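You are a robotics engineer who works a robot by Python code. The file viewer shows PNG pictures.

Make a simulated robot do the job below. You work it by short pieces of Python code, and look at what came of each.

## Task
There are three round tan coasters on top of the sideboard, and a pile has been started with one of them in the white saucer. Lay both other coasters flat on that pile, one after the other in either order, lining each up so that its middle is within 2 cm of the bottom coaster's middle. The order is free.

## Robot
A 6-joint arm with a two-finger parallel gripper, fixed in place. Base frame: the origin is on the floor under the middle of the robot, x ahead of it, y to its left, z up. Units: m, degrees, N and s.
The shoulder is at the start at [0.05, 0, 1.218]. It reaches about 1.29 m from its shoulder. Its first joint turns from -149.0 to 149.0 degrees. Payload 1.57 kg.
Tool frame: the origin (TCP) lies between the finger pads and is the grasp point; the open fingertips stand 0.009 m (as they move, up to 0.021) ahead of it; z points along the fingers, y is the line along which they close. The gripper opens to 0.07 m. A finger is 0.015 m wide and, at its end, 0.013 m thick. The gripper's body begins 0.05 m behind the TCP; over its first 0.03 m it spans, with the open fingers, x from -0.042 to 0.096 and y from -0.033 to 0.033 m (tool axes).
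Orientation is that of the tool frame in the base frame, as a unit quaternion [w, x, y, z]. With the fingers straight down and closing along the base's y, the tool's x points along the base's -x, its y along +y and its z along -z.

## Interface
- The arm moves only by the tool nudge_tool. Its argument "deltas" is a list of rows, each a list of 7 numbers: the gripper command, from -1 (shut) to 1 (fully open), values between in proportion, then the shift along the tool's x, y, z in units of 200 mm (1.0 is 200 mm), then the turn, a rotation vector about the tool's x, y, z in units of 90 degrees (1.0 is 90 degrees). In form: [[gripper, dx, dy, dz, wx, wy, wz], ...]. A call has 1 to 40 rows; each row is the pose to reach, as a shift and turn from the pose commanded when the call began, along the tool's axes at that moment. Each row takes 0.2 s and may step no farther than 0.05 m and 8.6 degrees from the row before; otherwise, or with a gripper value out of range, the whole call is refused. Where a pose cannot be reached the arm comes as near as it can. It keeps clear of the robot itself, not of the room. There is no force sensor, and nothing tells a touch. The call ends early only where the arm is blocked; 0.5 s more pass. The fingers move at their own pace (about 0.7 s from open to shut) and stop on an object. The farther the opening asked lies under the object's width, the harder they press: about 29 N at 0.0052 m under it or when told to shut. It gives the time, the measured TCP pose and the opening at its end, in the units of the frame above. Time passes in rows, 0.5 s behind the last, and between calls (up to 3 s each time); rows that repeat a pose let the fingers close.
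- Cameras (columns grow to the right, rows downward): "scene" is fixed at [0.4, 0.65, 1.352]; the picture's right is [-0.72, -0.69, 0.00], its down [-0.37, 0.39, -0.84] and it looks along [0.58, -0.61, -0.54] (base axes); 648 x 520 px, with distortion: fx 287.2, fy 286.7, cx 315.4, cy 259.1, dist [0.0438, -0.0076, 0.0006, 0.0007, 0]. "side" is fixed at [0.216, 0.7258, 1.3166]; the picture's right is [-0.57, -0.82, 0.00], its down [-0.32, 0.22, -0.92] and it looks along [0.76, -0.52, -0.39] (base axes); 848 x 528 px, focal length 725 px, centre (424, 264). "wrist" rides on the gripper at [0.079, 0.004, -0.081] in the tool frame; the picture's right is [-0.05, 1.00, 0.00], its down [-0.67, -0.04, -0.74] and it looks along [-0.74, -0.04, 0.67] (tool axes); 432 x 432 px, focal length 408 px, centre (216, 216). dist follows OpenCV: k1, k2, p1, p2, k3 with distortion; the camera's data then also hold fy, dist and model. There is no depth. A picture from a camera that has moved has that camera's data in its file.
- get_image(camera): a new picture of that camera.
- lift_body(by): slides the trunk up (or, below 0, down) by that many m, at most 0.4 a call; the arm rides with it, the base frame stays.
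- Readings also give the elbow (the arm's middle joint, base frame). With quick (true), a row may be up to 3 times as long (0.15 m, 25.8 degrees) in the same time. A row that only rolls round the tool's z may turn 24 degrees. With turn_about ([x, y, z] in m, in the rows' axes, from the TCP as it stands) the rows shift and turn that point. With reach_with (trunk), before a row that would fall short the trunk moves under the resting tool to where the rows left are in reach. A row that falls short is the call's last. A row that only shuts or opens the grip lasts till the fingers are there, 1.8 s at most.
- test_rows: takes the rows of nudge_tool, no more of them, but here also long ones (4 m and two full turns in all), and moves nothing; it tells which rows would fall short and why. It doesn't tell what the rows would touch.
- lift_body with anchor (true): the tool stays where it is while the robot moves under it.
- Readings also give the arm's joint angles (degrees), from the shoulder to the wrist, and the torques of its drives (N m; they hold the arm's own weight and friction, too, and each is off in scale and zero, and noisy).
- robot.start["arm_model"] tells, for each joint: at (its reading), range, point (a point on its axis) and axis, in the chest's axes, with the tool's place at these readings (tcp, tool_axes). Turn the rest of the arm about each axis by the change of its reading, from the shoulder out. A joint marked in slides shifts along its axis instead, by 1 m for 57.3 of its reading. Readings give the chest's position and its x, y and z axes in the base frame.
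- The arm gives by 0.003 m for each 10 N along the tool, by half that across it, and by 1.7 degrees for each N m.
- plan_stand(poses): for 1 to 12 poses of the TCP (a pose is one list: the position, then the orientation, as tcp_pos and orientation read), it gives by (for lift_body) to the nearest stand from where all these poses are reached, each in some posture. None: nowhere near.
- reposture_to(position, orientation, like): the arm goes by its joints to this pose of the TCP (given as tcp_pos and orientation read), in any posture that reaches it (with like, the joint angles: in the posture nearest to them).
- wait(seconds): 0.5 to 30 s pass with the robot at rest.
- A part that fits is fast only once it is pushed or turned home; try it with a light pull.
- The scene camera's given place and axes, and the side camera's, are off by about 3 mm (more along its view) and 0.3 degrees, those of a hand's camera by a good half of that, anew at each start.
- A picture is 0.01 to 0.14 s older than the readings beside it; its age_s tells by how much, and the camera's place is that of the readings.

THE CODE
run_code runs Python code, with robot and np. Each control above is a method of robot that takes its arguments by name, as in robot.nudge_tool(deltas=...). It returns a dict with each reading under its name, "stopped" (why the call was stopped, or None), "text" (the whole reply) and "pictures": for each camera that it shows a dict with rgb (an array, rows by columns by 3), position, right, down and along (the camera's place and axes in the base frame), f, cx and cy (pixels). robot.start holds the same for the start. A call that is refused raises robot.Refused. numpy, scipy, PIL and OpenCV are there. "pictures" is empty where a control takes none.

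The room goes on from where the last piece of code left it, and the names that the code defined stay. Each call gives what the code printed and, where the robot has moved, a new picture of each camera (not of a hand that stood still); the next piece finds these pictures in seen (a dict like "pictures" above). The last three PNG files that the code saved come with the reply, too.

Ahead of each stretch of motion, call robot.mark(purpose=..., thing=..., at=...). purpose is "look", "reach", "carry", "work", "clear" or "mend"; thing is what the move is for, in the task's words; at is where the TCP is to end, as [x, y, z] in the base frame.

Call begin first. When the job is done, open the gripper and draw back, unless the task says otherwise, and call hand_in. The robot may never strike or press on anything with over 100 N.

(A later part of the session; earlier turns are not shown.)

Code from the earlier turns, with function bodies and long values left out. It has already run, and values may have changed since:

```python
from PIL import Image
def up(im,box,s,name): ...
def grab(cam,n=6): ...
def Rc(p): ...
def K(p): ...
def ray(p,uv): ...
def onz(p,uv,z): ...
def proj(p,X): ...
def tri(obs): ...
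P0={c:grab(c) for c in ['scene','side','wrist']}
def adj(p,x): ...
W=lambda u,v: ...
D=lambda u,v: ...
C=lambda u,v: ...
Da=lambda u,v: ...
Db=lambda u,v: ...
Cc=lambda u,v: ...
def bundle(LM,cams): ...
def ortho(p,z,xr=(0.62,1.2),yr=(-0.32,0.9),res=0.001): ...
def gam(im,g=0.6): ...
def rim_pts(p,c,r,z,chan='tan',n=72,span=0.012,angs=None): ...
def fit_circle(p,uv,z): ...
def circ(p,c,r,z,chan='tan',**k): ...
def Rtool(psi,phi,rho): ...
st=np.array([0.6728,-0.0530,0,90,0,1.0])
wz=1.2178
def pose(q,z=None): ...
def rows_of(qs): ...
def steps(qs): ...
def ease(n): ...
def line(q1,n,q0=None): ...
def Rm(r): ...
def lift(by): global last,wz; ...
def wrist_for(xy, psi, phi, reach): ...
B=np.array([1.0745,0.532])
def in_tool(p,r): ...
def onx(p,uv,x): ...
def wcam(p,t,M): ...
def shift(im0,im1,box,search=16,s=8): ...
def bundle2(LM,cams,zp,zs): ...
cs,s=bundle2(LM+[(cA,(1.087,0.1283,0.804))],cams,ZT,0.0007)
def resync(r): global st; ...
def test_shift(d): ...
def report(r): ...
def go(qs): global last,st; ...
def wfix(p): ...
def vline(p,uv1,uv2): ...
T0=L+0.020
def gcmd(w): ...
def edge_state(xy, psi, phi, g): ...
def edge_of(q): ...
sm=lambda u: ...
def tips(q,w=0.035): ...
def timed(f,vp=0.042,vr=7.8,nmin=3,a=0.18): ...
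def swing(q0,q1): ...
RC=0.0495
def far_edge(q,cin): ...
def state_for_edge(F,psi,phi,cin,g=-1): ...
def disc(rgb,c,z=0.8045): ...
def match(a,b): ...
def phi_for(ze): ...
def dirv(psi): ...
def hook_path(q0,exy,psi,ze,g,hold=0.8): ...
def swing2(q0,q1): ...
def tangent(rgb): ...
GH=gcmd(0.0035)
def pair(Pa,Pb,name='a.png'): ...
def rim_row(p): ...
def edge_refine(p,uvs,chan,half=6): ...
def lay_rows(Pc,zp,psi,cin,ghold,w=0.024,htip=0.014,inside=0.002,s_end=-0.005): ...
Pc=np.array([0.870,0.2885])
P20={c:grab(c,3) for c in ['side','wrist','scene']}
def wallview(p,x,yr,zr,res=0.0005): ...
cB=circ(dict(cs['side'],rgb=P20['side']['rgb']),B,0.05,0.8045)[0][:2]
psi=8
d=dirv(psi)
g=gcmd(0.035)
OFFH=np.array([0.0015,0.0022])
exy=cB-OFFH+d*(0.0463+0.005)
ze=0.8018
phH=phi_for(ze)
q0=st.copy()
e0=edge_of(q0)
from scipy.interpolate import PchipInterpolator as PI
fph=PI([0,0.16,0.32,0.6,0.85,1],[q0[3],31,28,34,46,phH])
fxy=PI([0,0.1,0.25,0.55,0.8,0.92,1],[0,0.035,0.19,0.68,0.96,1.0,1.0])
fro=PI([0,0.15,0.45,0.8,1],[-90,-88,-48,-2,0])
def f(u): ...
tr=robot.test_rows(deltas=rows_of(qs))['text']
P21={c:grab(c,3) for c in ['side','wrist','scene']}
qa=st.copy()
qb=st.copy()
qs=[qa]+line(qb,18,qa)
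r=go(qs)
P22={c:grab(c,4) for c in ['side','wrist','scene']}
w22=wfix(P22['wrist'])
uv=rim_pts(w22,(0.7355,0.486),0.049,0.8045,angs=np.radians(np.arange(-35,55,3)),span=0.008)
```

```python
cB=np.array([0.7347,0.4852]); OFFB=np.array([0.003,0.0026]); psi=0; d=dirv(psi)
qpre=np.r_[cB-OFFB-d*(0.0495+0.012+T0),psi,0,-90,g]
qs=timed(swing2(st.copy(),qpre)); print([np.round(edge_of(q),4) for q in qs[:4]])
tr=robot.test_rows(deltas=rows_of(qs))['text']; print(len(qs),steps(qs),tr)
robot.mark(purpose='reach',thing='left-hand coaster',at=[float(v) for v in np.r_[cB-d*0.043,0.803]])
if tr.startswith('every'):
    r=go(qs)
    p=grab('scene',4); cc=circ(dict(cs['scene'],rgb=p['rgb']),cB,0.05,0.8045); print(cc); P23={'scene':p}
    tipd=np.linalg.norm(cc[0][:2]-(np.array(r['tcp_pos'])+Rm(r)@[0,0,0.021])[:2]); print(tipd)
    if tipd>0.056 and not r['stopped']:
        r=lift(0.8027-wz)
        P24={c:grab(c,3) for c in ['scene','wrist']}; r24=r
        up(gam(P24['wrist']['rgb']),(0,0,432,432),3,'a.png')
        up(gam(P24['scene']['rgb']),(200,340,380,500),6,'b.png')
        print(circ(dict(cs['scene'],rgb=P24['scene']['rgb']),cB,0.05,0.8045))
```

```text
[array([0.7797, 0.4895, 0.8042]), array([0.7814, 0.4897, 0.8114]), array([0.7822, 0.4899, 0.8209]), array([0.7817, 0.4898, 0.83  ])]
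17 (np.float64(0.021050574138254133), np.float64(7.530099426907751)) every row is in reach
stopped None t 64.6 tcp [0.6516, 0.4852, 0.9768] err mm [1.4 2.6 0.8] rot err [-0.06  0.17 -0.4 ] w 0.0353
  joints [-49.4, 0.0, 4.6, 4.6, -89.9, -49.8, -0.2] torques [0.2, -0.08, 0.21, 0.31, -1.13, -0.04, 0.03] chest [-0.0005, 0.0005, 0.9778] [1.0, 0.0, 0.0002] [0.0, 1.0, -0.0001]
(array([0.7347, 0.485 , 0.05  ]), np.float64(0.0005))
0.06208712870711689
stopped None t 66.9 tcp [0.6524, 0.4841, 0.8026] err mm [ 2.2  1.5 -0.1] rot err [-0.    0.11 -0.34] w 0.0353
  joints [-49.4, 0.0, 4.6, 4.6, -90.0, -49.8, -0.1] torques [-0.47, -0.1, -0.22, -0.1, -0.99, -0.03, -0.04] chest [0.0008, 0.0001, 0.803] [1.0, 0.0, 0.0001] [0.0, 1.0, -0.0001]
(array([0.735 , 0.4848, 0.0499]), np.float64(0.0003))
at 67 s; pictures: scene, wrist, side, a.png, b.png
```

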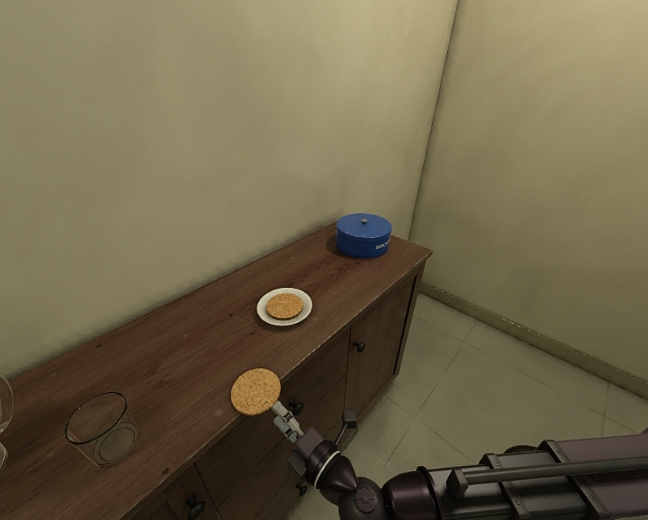

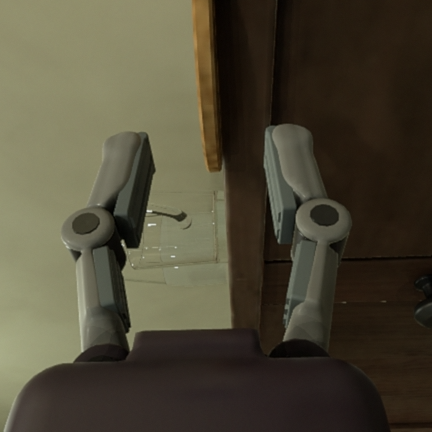

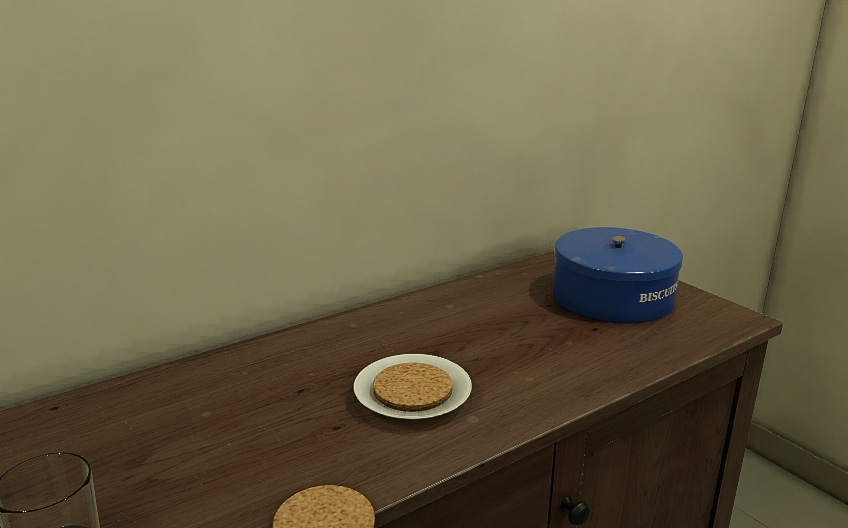

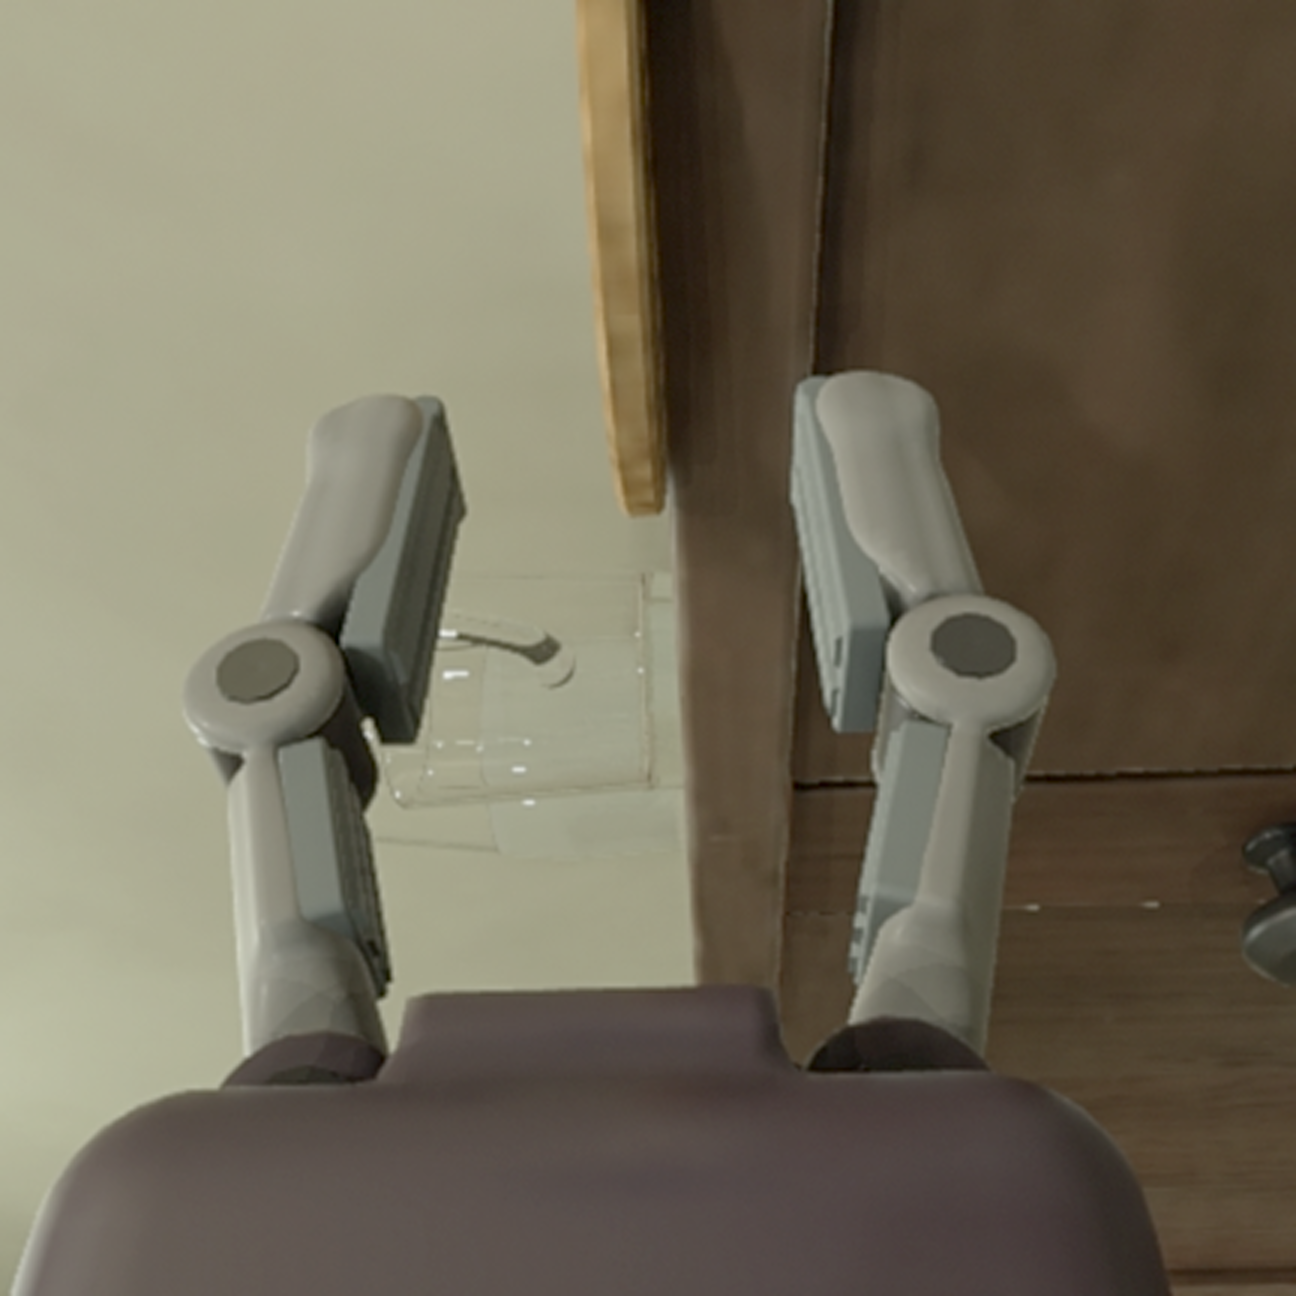

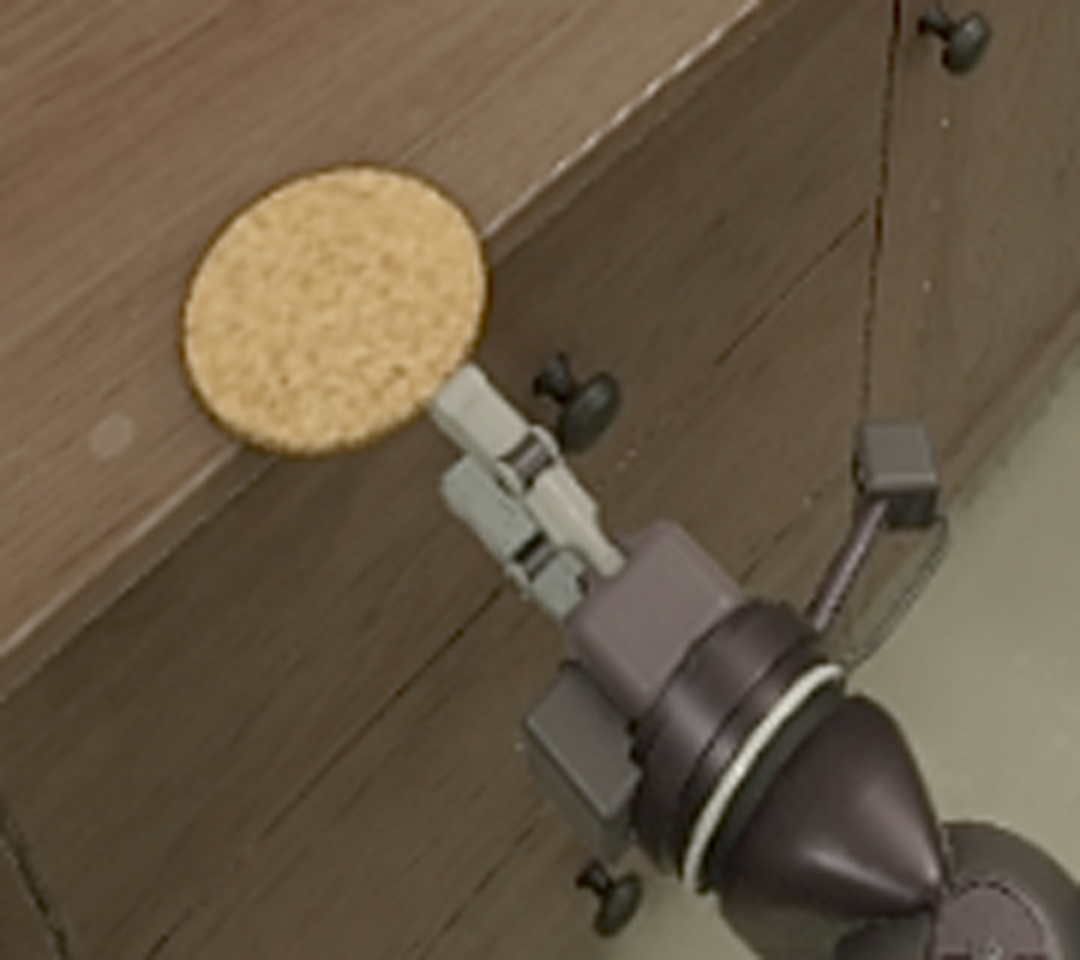

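```python
q=st.copy(); q[:2]+=d*0.0385; q[3]=0.12
qs=line(q,5); qs[2][5]=gcmd(0.028); qs[3][5]=gcmd(0.020); qs[4][5]=gcmd(0.012); qc=q.copy(); qc[5]=GH
r=go(qs+[qc]); r25=r
P25={c:grab(c,2) for c in ['wrist','scene']}
if 0.0045<r['gripper_width']<0.0068 and not r['stopped']:
    q0=st.copy(); qs=[]
    for ph,a_ in [(-0.3,0),(-2.4,0),(-5.4,0.002),(-7.3,0.009),(-8,0.020),(-8.2,0.028),(-8.2,0.031)]:
        q=q0.copy(); q[3]=ph; q[:2]+=d*a_; qs.append(q)
    robot.mark(purpose='carry',thing='left-hand coaster',at=[0.84,0.285,0.877])
    r=go(qs)
    P26={c:grab(c,2) for c in ['wrist','scene']}; r26=r
    pair(P25,P26); print(rim_row(P26['wrist']))
```

```text
stopped None t 68.8 tcp [0.6912, 0.4855, 0.8029] err mm [2.5 2.9 0.6] rot err [-0.   -0.01 -0.34] w 0.006
  joints [-46.9, 0.0, 5.3, 5.3, -89.9, -47.3, -0.2] torques [-0.23, -0.1, -0.1, 0.07, -1.0, -0.01, 0.0] chest [0.0007, 0.0007, 0.8021] [1.0, 0.0, 0.0001] [0.0, 1.0, -0.0001]
stopped None t 70.5 tcp [0.7216, 0.4841, 0.8309] err mm [3.8 1.5 1.7] rot err [-0.11  0.05 -0.12] w 0.006
  joints [-44.9, 0.0, 5.9, 5.9, -101.4, -45.6, 8.0] torques [-0.28, -0.05, -0.4, -0.27, -0.96, -0.15, -0.04] chest [0.0007, 0.0008, 0.8021] [1.0, 0.0, 0.0] [0.0, 1.0, -0.0001]
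245
at 71 s; pictures: scene, wrist, side, a.png
```

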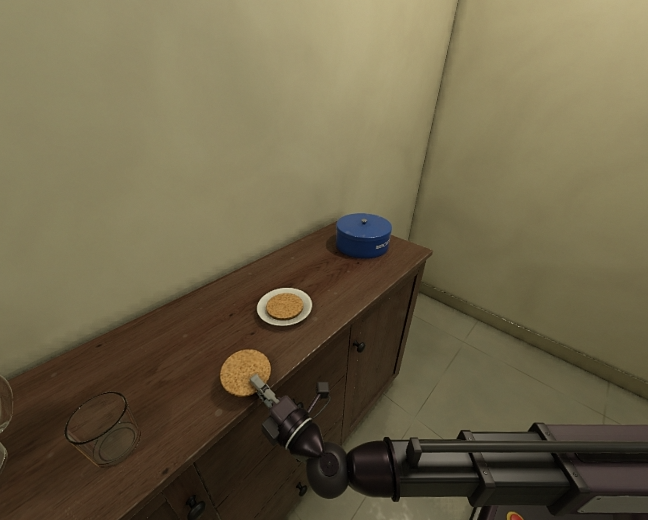

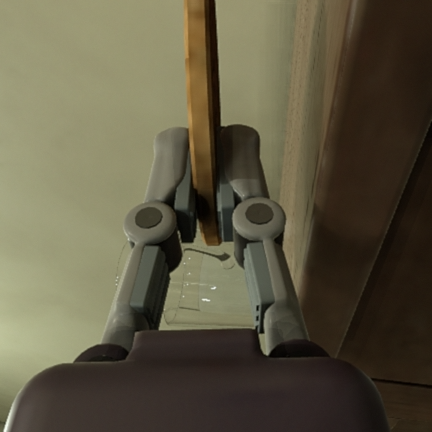

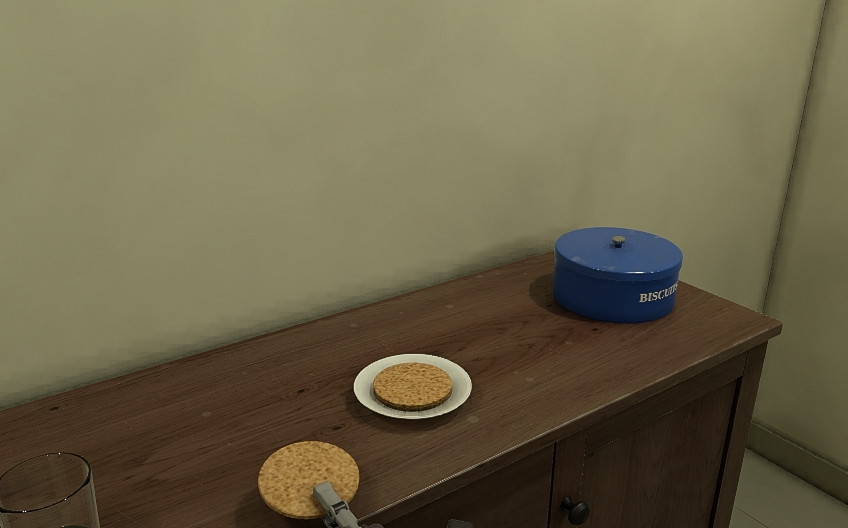

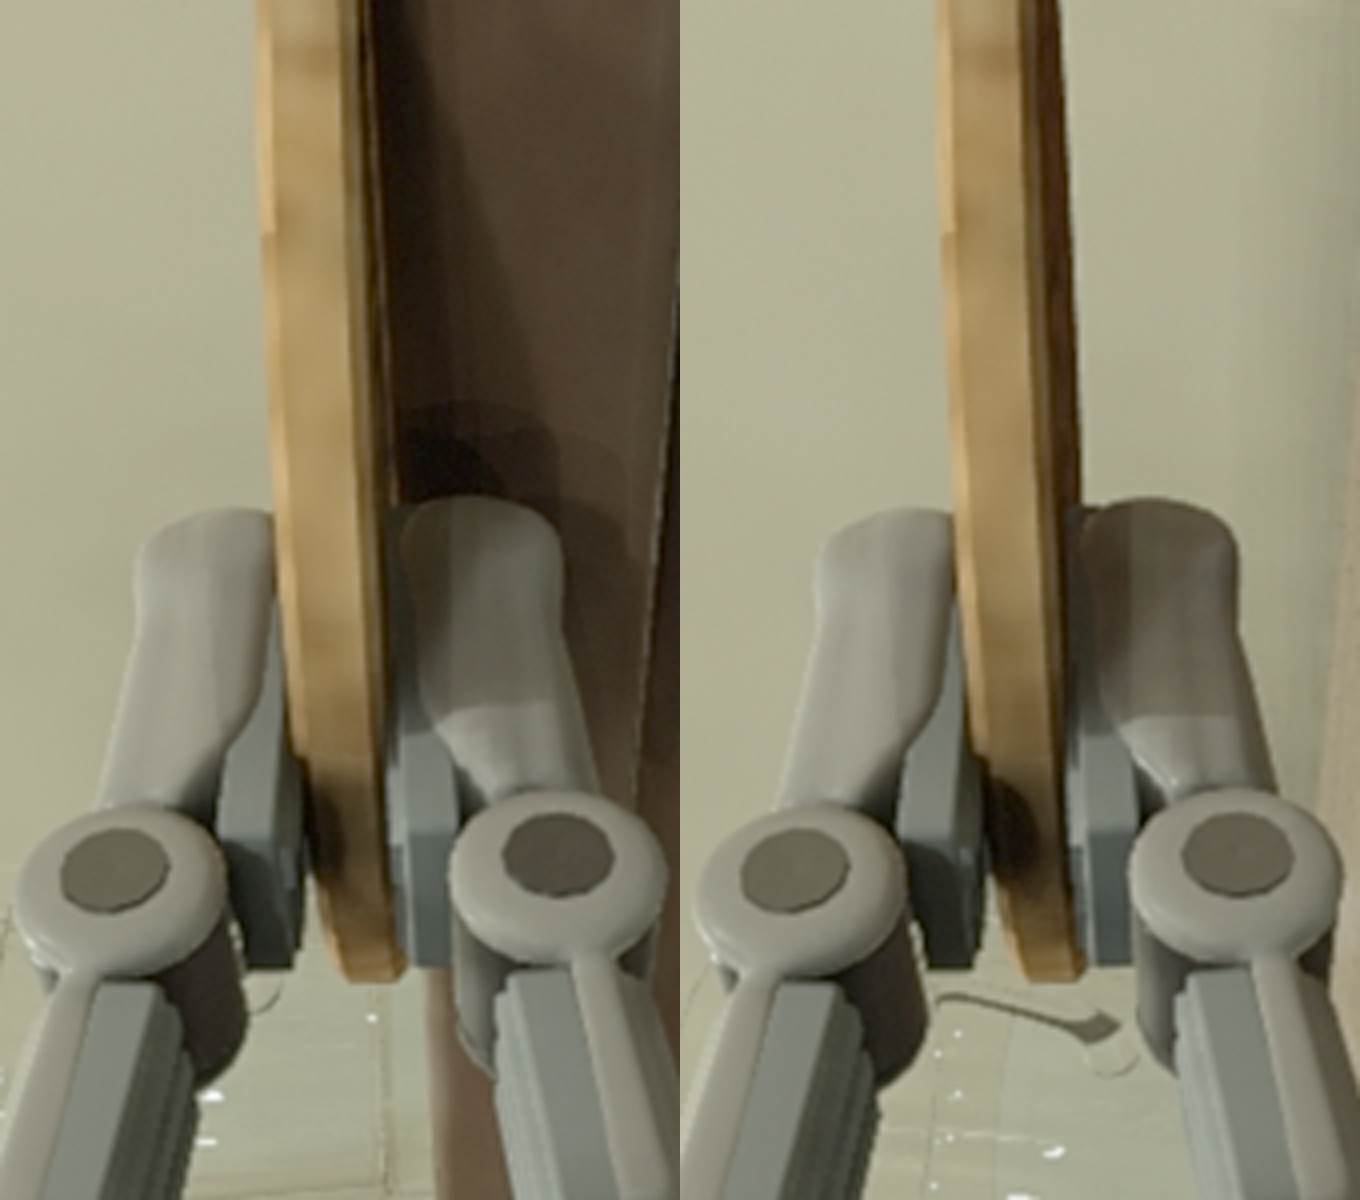

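```python
p=grab('side',4); top2=circ(dict(cs['side'],rgb=p['rgb']),Pc,0.049,0.822); print('second coaster',top2,'bottom',circ(dict(cs['side'],rgb=P0['side']['rgb']),Pc,0.049,0.816))
cin=np.array([0.0003,0,0.0440]); print('centre in tool',Rm(r25).T@(np.r_[0.735,0.4849,0.802]-np.array(r25['tcp_pos'])))
OFF=np.array([0.002,0.002]); psiR=0; Pt=np.array([0.8693,0.2888]); F=Pt+dirv(psiR)*(RC-0.002)
r=lift(0.982-wz); p=grab('wrist',1); print(rim_row(p))
if r['gripper_width']>0.004:
    q0=st.copy(); q1=state_for_edge(F,psiR,30.5,cin,GH); print(q1,far_edge(q1,cin))
    qs=timed(lambda u:q0+(q1-q0)*u,vp=0.035,vr=6); tr=robot.test_rows(deltas=rows_of(qs))['text']; print(len(qs),steps(qs),tr)
    if tr.startswith('every'):
        r=go(qs)
        P27={c:grab(c,3) for c in ['side','wrist']}; r27=r
        up(gam(P27['wrist']['rgb']),(0,0,432,432),3,'a.png')
        up(gam(P27['side']['rgb']),(340,280,560,440),6,'b.png')
```

```text
second coaster (array([0.8681, 0.29  , 0.0486]), np.float64(0.0005)) bottom (array([0.8695, 0.2889, 0.0484]), np.float64(0.0004))
centre in tool [0.0003 0.0008 0.0438]
stopped None t 72.9 tcp [0.7195, 0.4851, 1.0103] err mm [1.7 2.5 1.8] rot err [-0.11  0.05 -0.12] w 0.006
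  joints [-45.0, 0.0, 5.9, 5.9, -101.4, -45.7, 8.0] torques [-0.33, -0.07, 0.2, 0.37, -0.99, -0.17, -0.03] chest [-0.0007, 0.0007, 0.9838] [1.0, 0.0, 0.0001] [0.0, 1.0, 0.0]
244
[  0.6753   0.2871   0.      30.5    -90.      -0.9   ] [0.9168 0.2888 0.8378]
10 (np.float64(0.03160327722802487), np.float64(4.971952894829106)) every row is in reach
stopped None t 75.2 tcp [0.8366, 0.2881, 0.8887] err mm [1.  1.  1.2] rot err [ 0.05 -0.12 -0.25] w 0.006
  joints [-24.8, 0.0, 6.0, 6.0, -35.6, -38.7, -47.5] torques [0.58, -0.1, 0.36, 0.48, -0.46, 0.81, -0.05] chest [0.0006, -0.0001, 0.9834] [1.0, 0.0, 0.0001] [0.0, 1.0, 0.0]
at 75 s; pictures: scene, wrist, side, a.png, b.png
```

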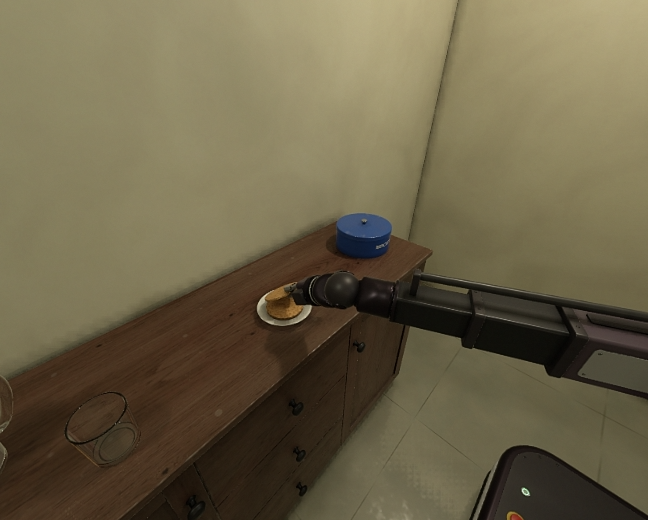

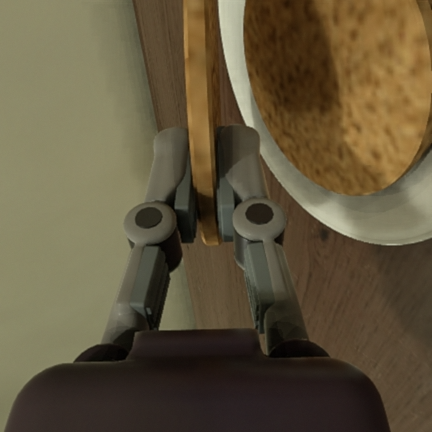

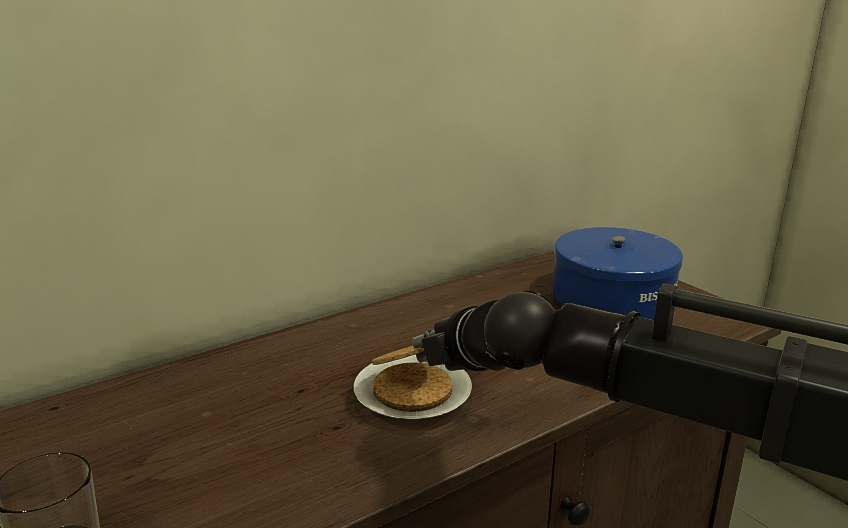

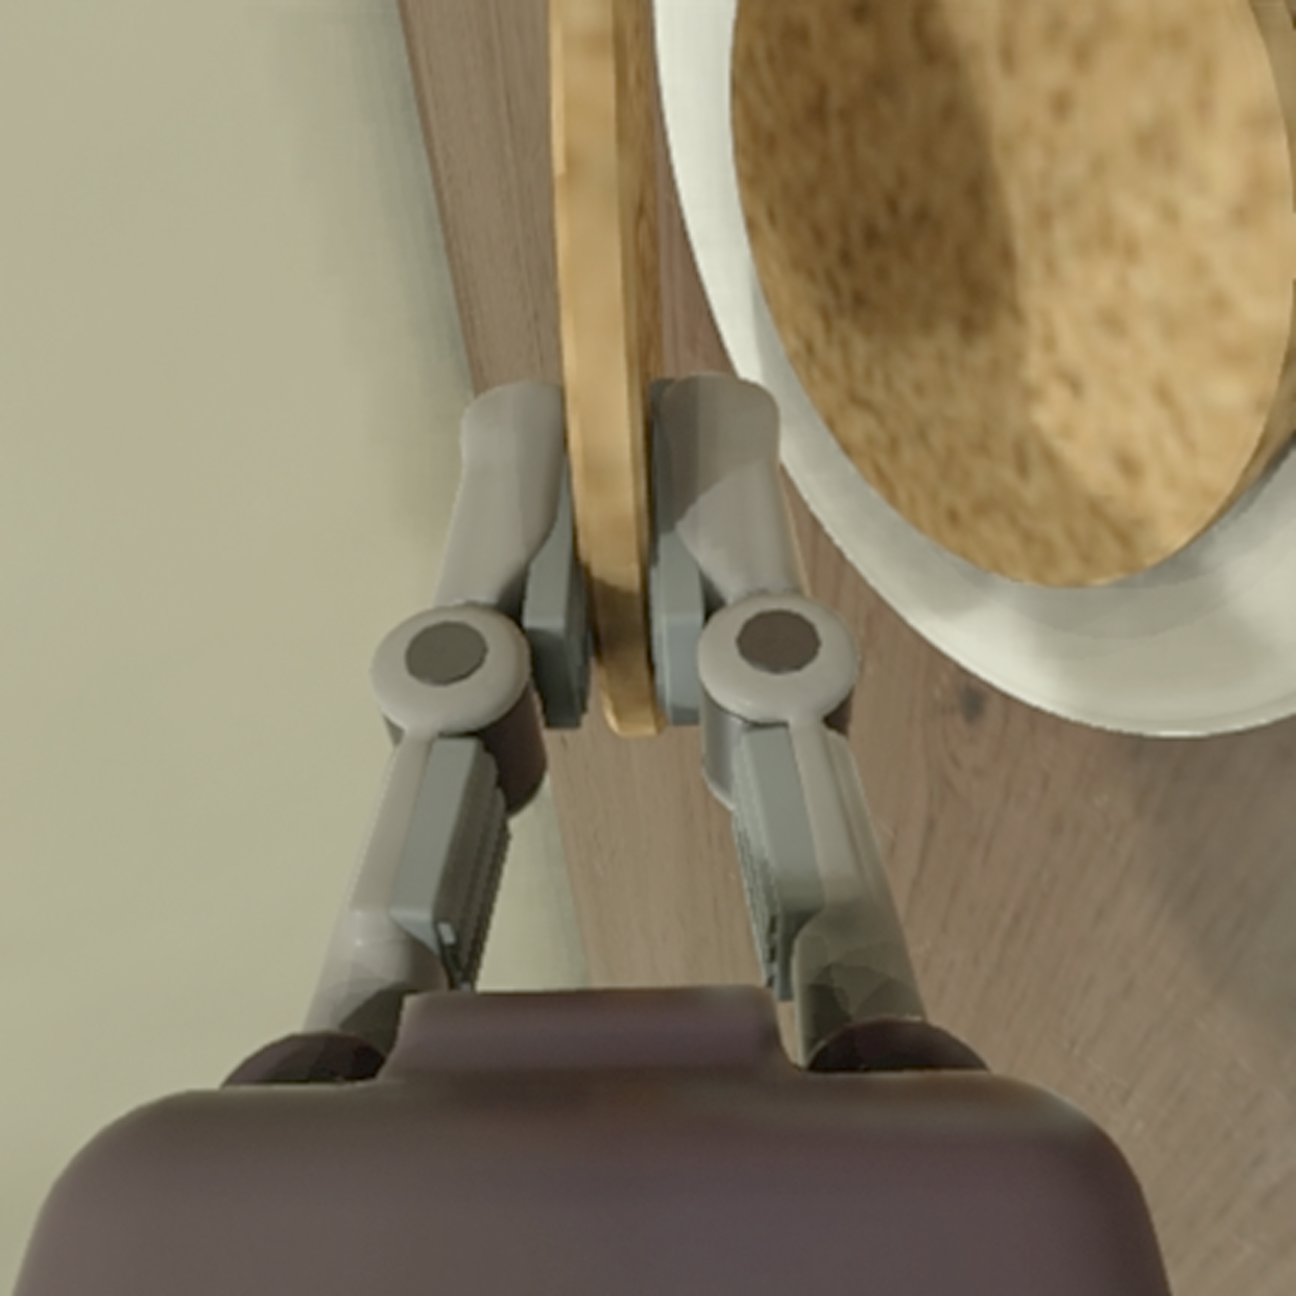

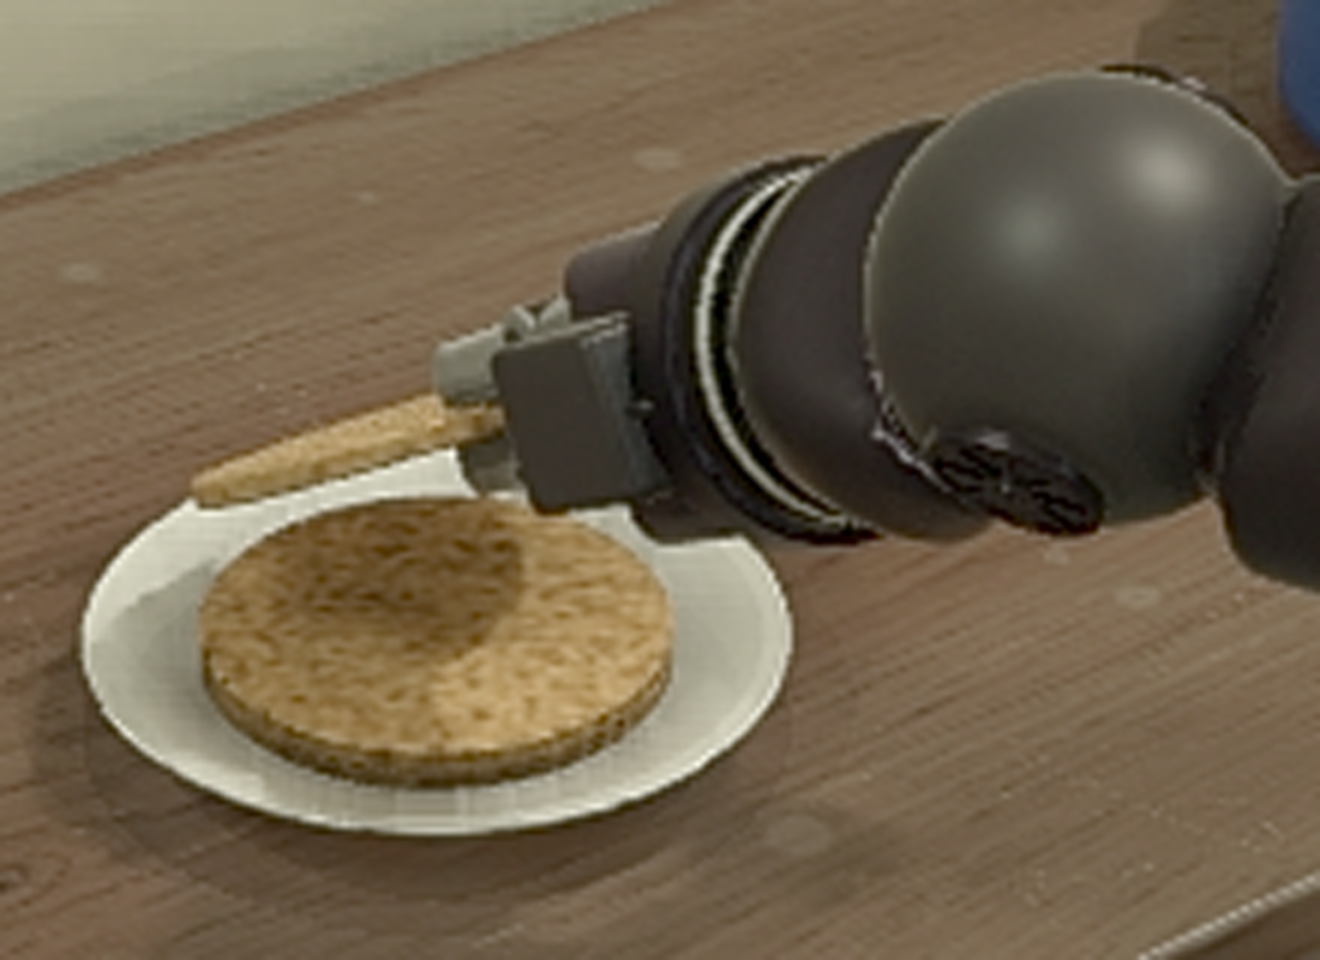

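```python
OFF=np.array([0.0018,0.0018])
down,rel=lay_rows(np.array([0.8690,0.2892]),0.8222,psiR,cin,GH,htip=0.0135)
print(steps(down+rel))
r=go(down+rel)
P28={c:grab(c,3) for c in ['side','wrist']}; r28=r
up(gam(P28['wrist']['rgb']),(0,0,432,432),3,'a.png')
up(gam(P28['side']['rgb']),(340,280,560,440),6,'b.png')
```

```text
th0 34.20208750831306 phf 41.53268331946558
(np.float64(0.006859061033528211), np.float64(2.199178743345749))
stopped None t 78.3 tcp [0.8057, 0.2905, 0.8591] err mm [0.6 2.8 0.5] rot err [-0.16  0.12 -0.25] w 0.024
  joints [-25.2, 0.0, 5.8, 5.8, -25.8, -47.6, -54.5] torques [-0.04, -0.09, 0.63, 0.75, -0.51, 0.77, 0.02] chest [0.0006, 0.0, 0.9837] [1.0, 0.0, 0.0002] [0.0, 1.0, -0.0001]
at 78 s; pictures: scene, wrist, side, a.png, b.png
```

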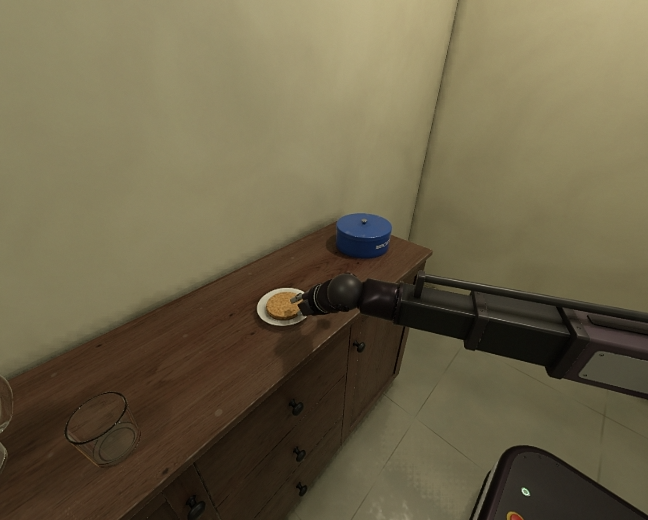

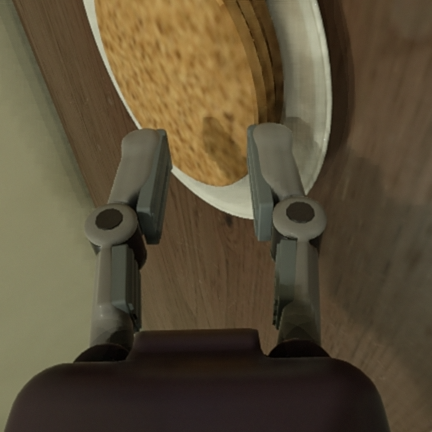

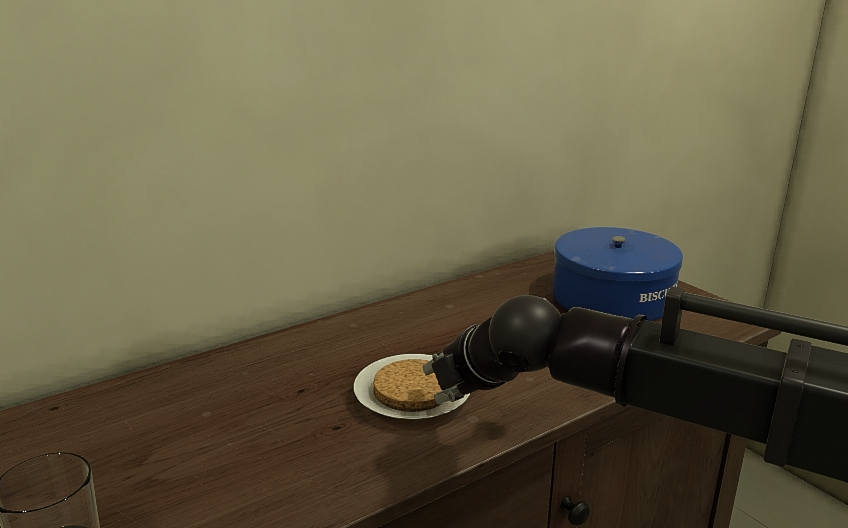

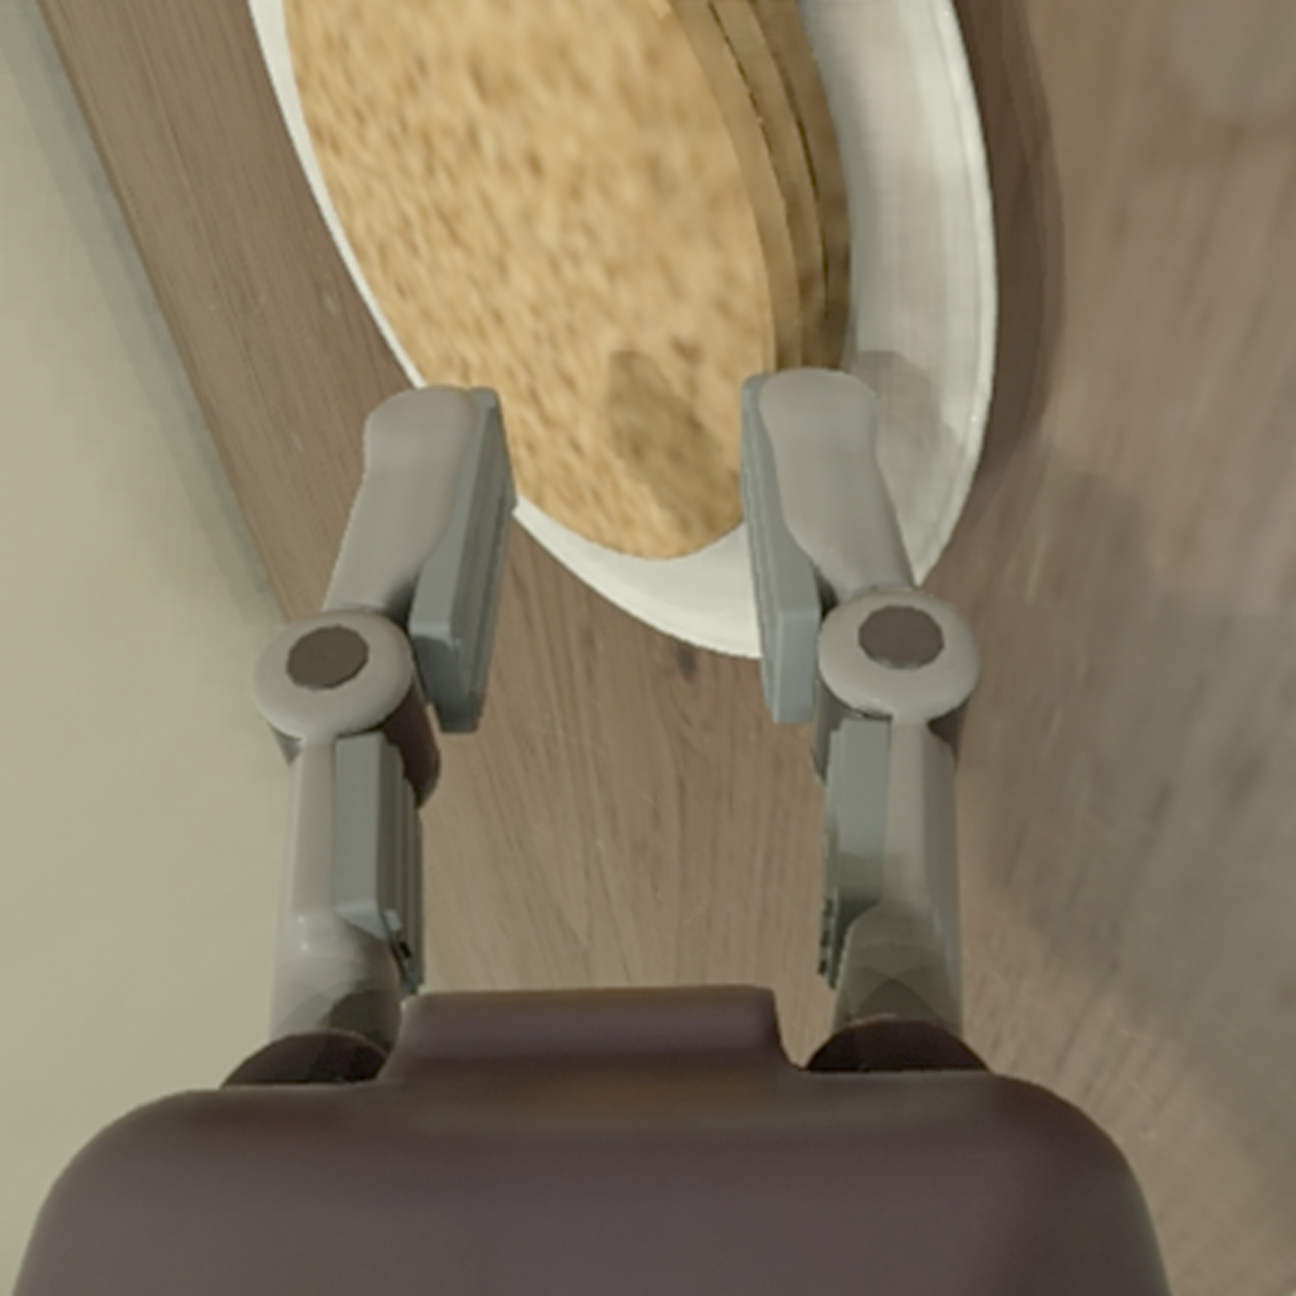

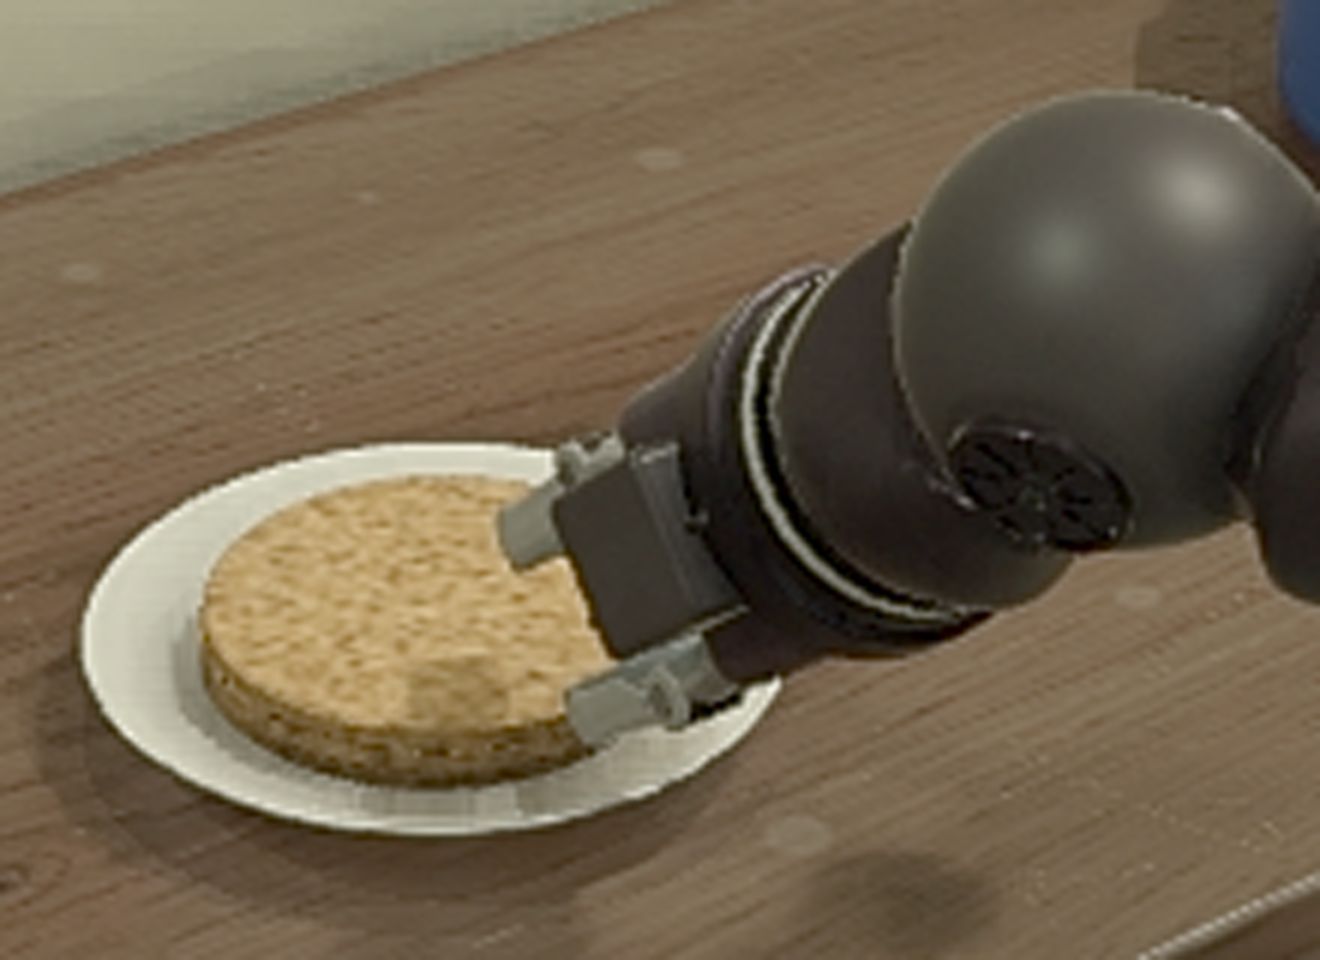

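```python
q0=st.copy(); q1=np.array([0.50,0.25,0,14,-90,1.0]); qs=line(q1,9)
for i,q in enumerate(qs): q[5]=q0[5] if i<3 else 1.0
print([round(tips(q,(q[5]+1)*0.035)[:,2].min(),3) for q in qs],steps(qs))
robot.mark(purpose='clear',thing='pile of coasters',at=[float(v) for v in pose(q1)[0]])
r=go(qs)
PF={c:grab(c,4) for c in ['side','scene']}
for k in ('side','scene'):
    print(k,'top',circ(dict(cs[k],rgb=PF[k]['rgb']),Pc,0.049,0.8278),'bottom at start',circ(dict(cs[k],rgb=P0[k]['rgb']),Pc,0.049,0.816))
    print(k,'saucer now/start',[circ(dict(cs[k],rgb=P[k]['rgb']),Pc,0.075,0.820,'white')[0] for P in (PF,P0)])
up(gam(PF['side']['rgb']),(340,330,490,430),8,'a.png')
Image.fromarray(np.hstack([gam(P0['scene']['rgb'])[180:,:450],gam(PF['scene']['rgb'])[180:,:450]])).resize((1800,680),Image.BICUBIC).save('b.png')
```

```text
[np.float64(0.829), np.float64(0.836), np.float64(0.847), np.float64(0.838), np.float64(0.85), np.float64(0.862), np.float64(0.874), np.float64(0.883), np.float64(0.886)] (np.float64(0.023980072199013377), np.float64(4.078916047328241))
stopped None t 80.4 tcp [0.6817, 0.2527, 0.9377] err mm [1.1 2.7 0.7] rot err [ 0.1  -0.11 -0.13] w 0.0698
  joints [-29.2, 0.0, 1.1, 1.1, -63.1, -32.2, -23.3] torques [0.53, -0.08, 0.5, 0.5, -0.76, 0.6, 0.03] chest [0.0002, 0.0003, 0.9815] [1.0, 0.0, 0.0001] [0.0, 1.0, 0.0]
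side top (array([0.8663, 0.2899, 0.0486]), np.float64(0.0006)) bottom at start (array([0.8695, 0.2889, 0.0484]), np.float64(0.0004))
side saucer now/start [array([0.8702, 0.2881, 0.0749]), array([0.8703, 0.2881, 0.0749])]
scene top (array([0.8649, 0.2911, 0.0475]), np.float64(0.0009)) bottom at start (array([0.8685, 0.2895, 0.0468]), np.float64(0.0006))
scene saucer now/start [array([0.8701, 0.2884, 0.0748]), array([0.8701, 0.2884, 0.0747])]
at 80 s; pictures: scene, wrist, side, a.png, b.png
```

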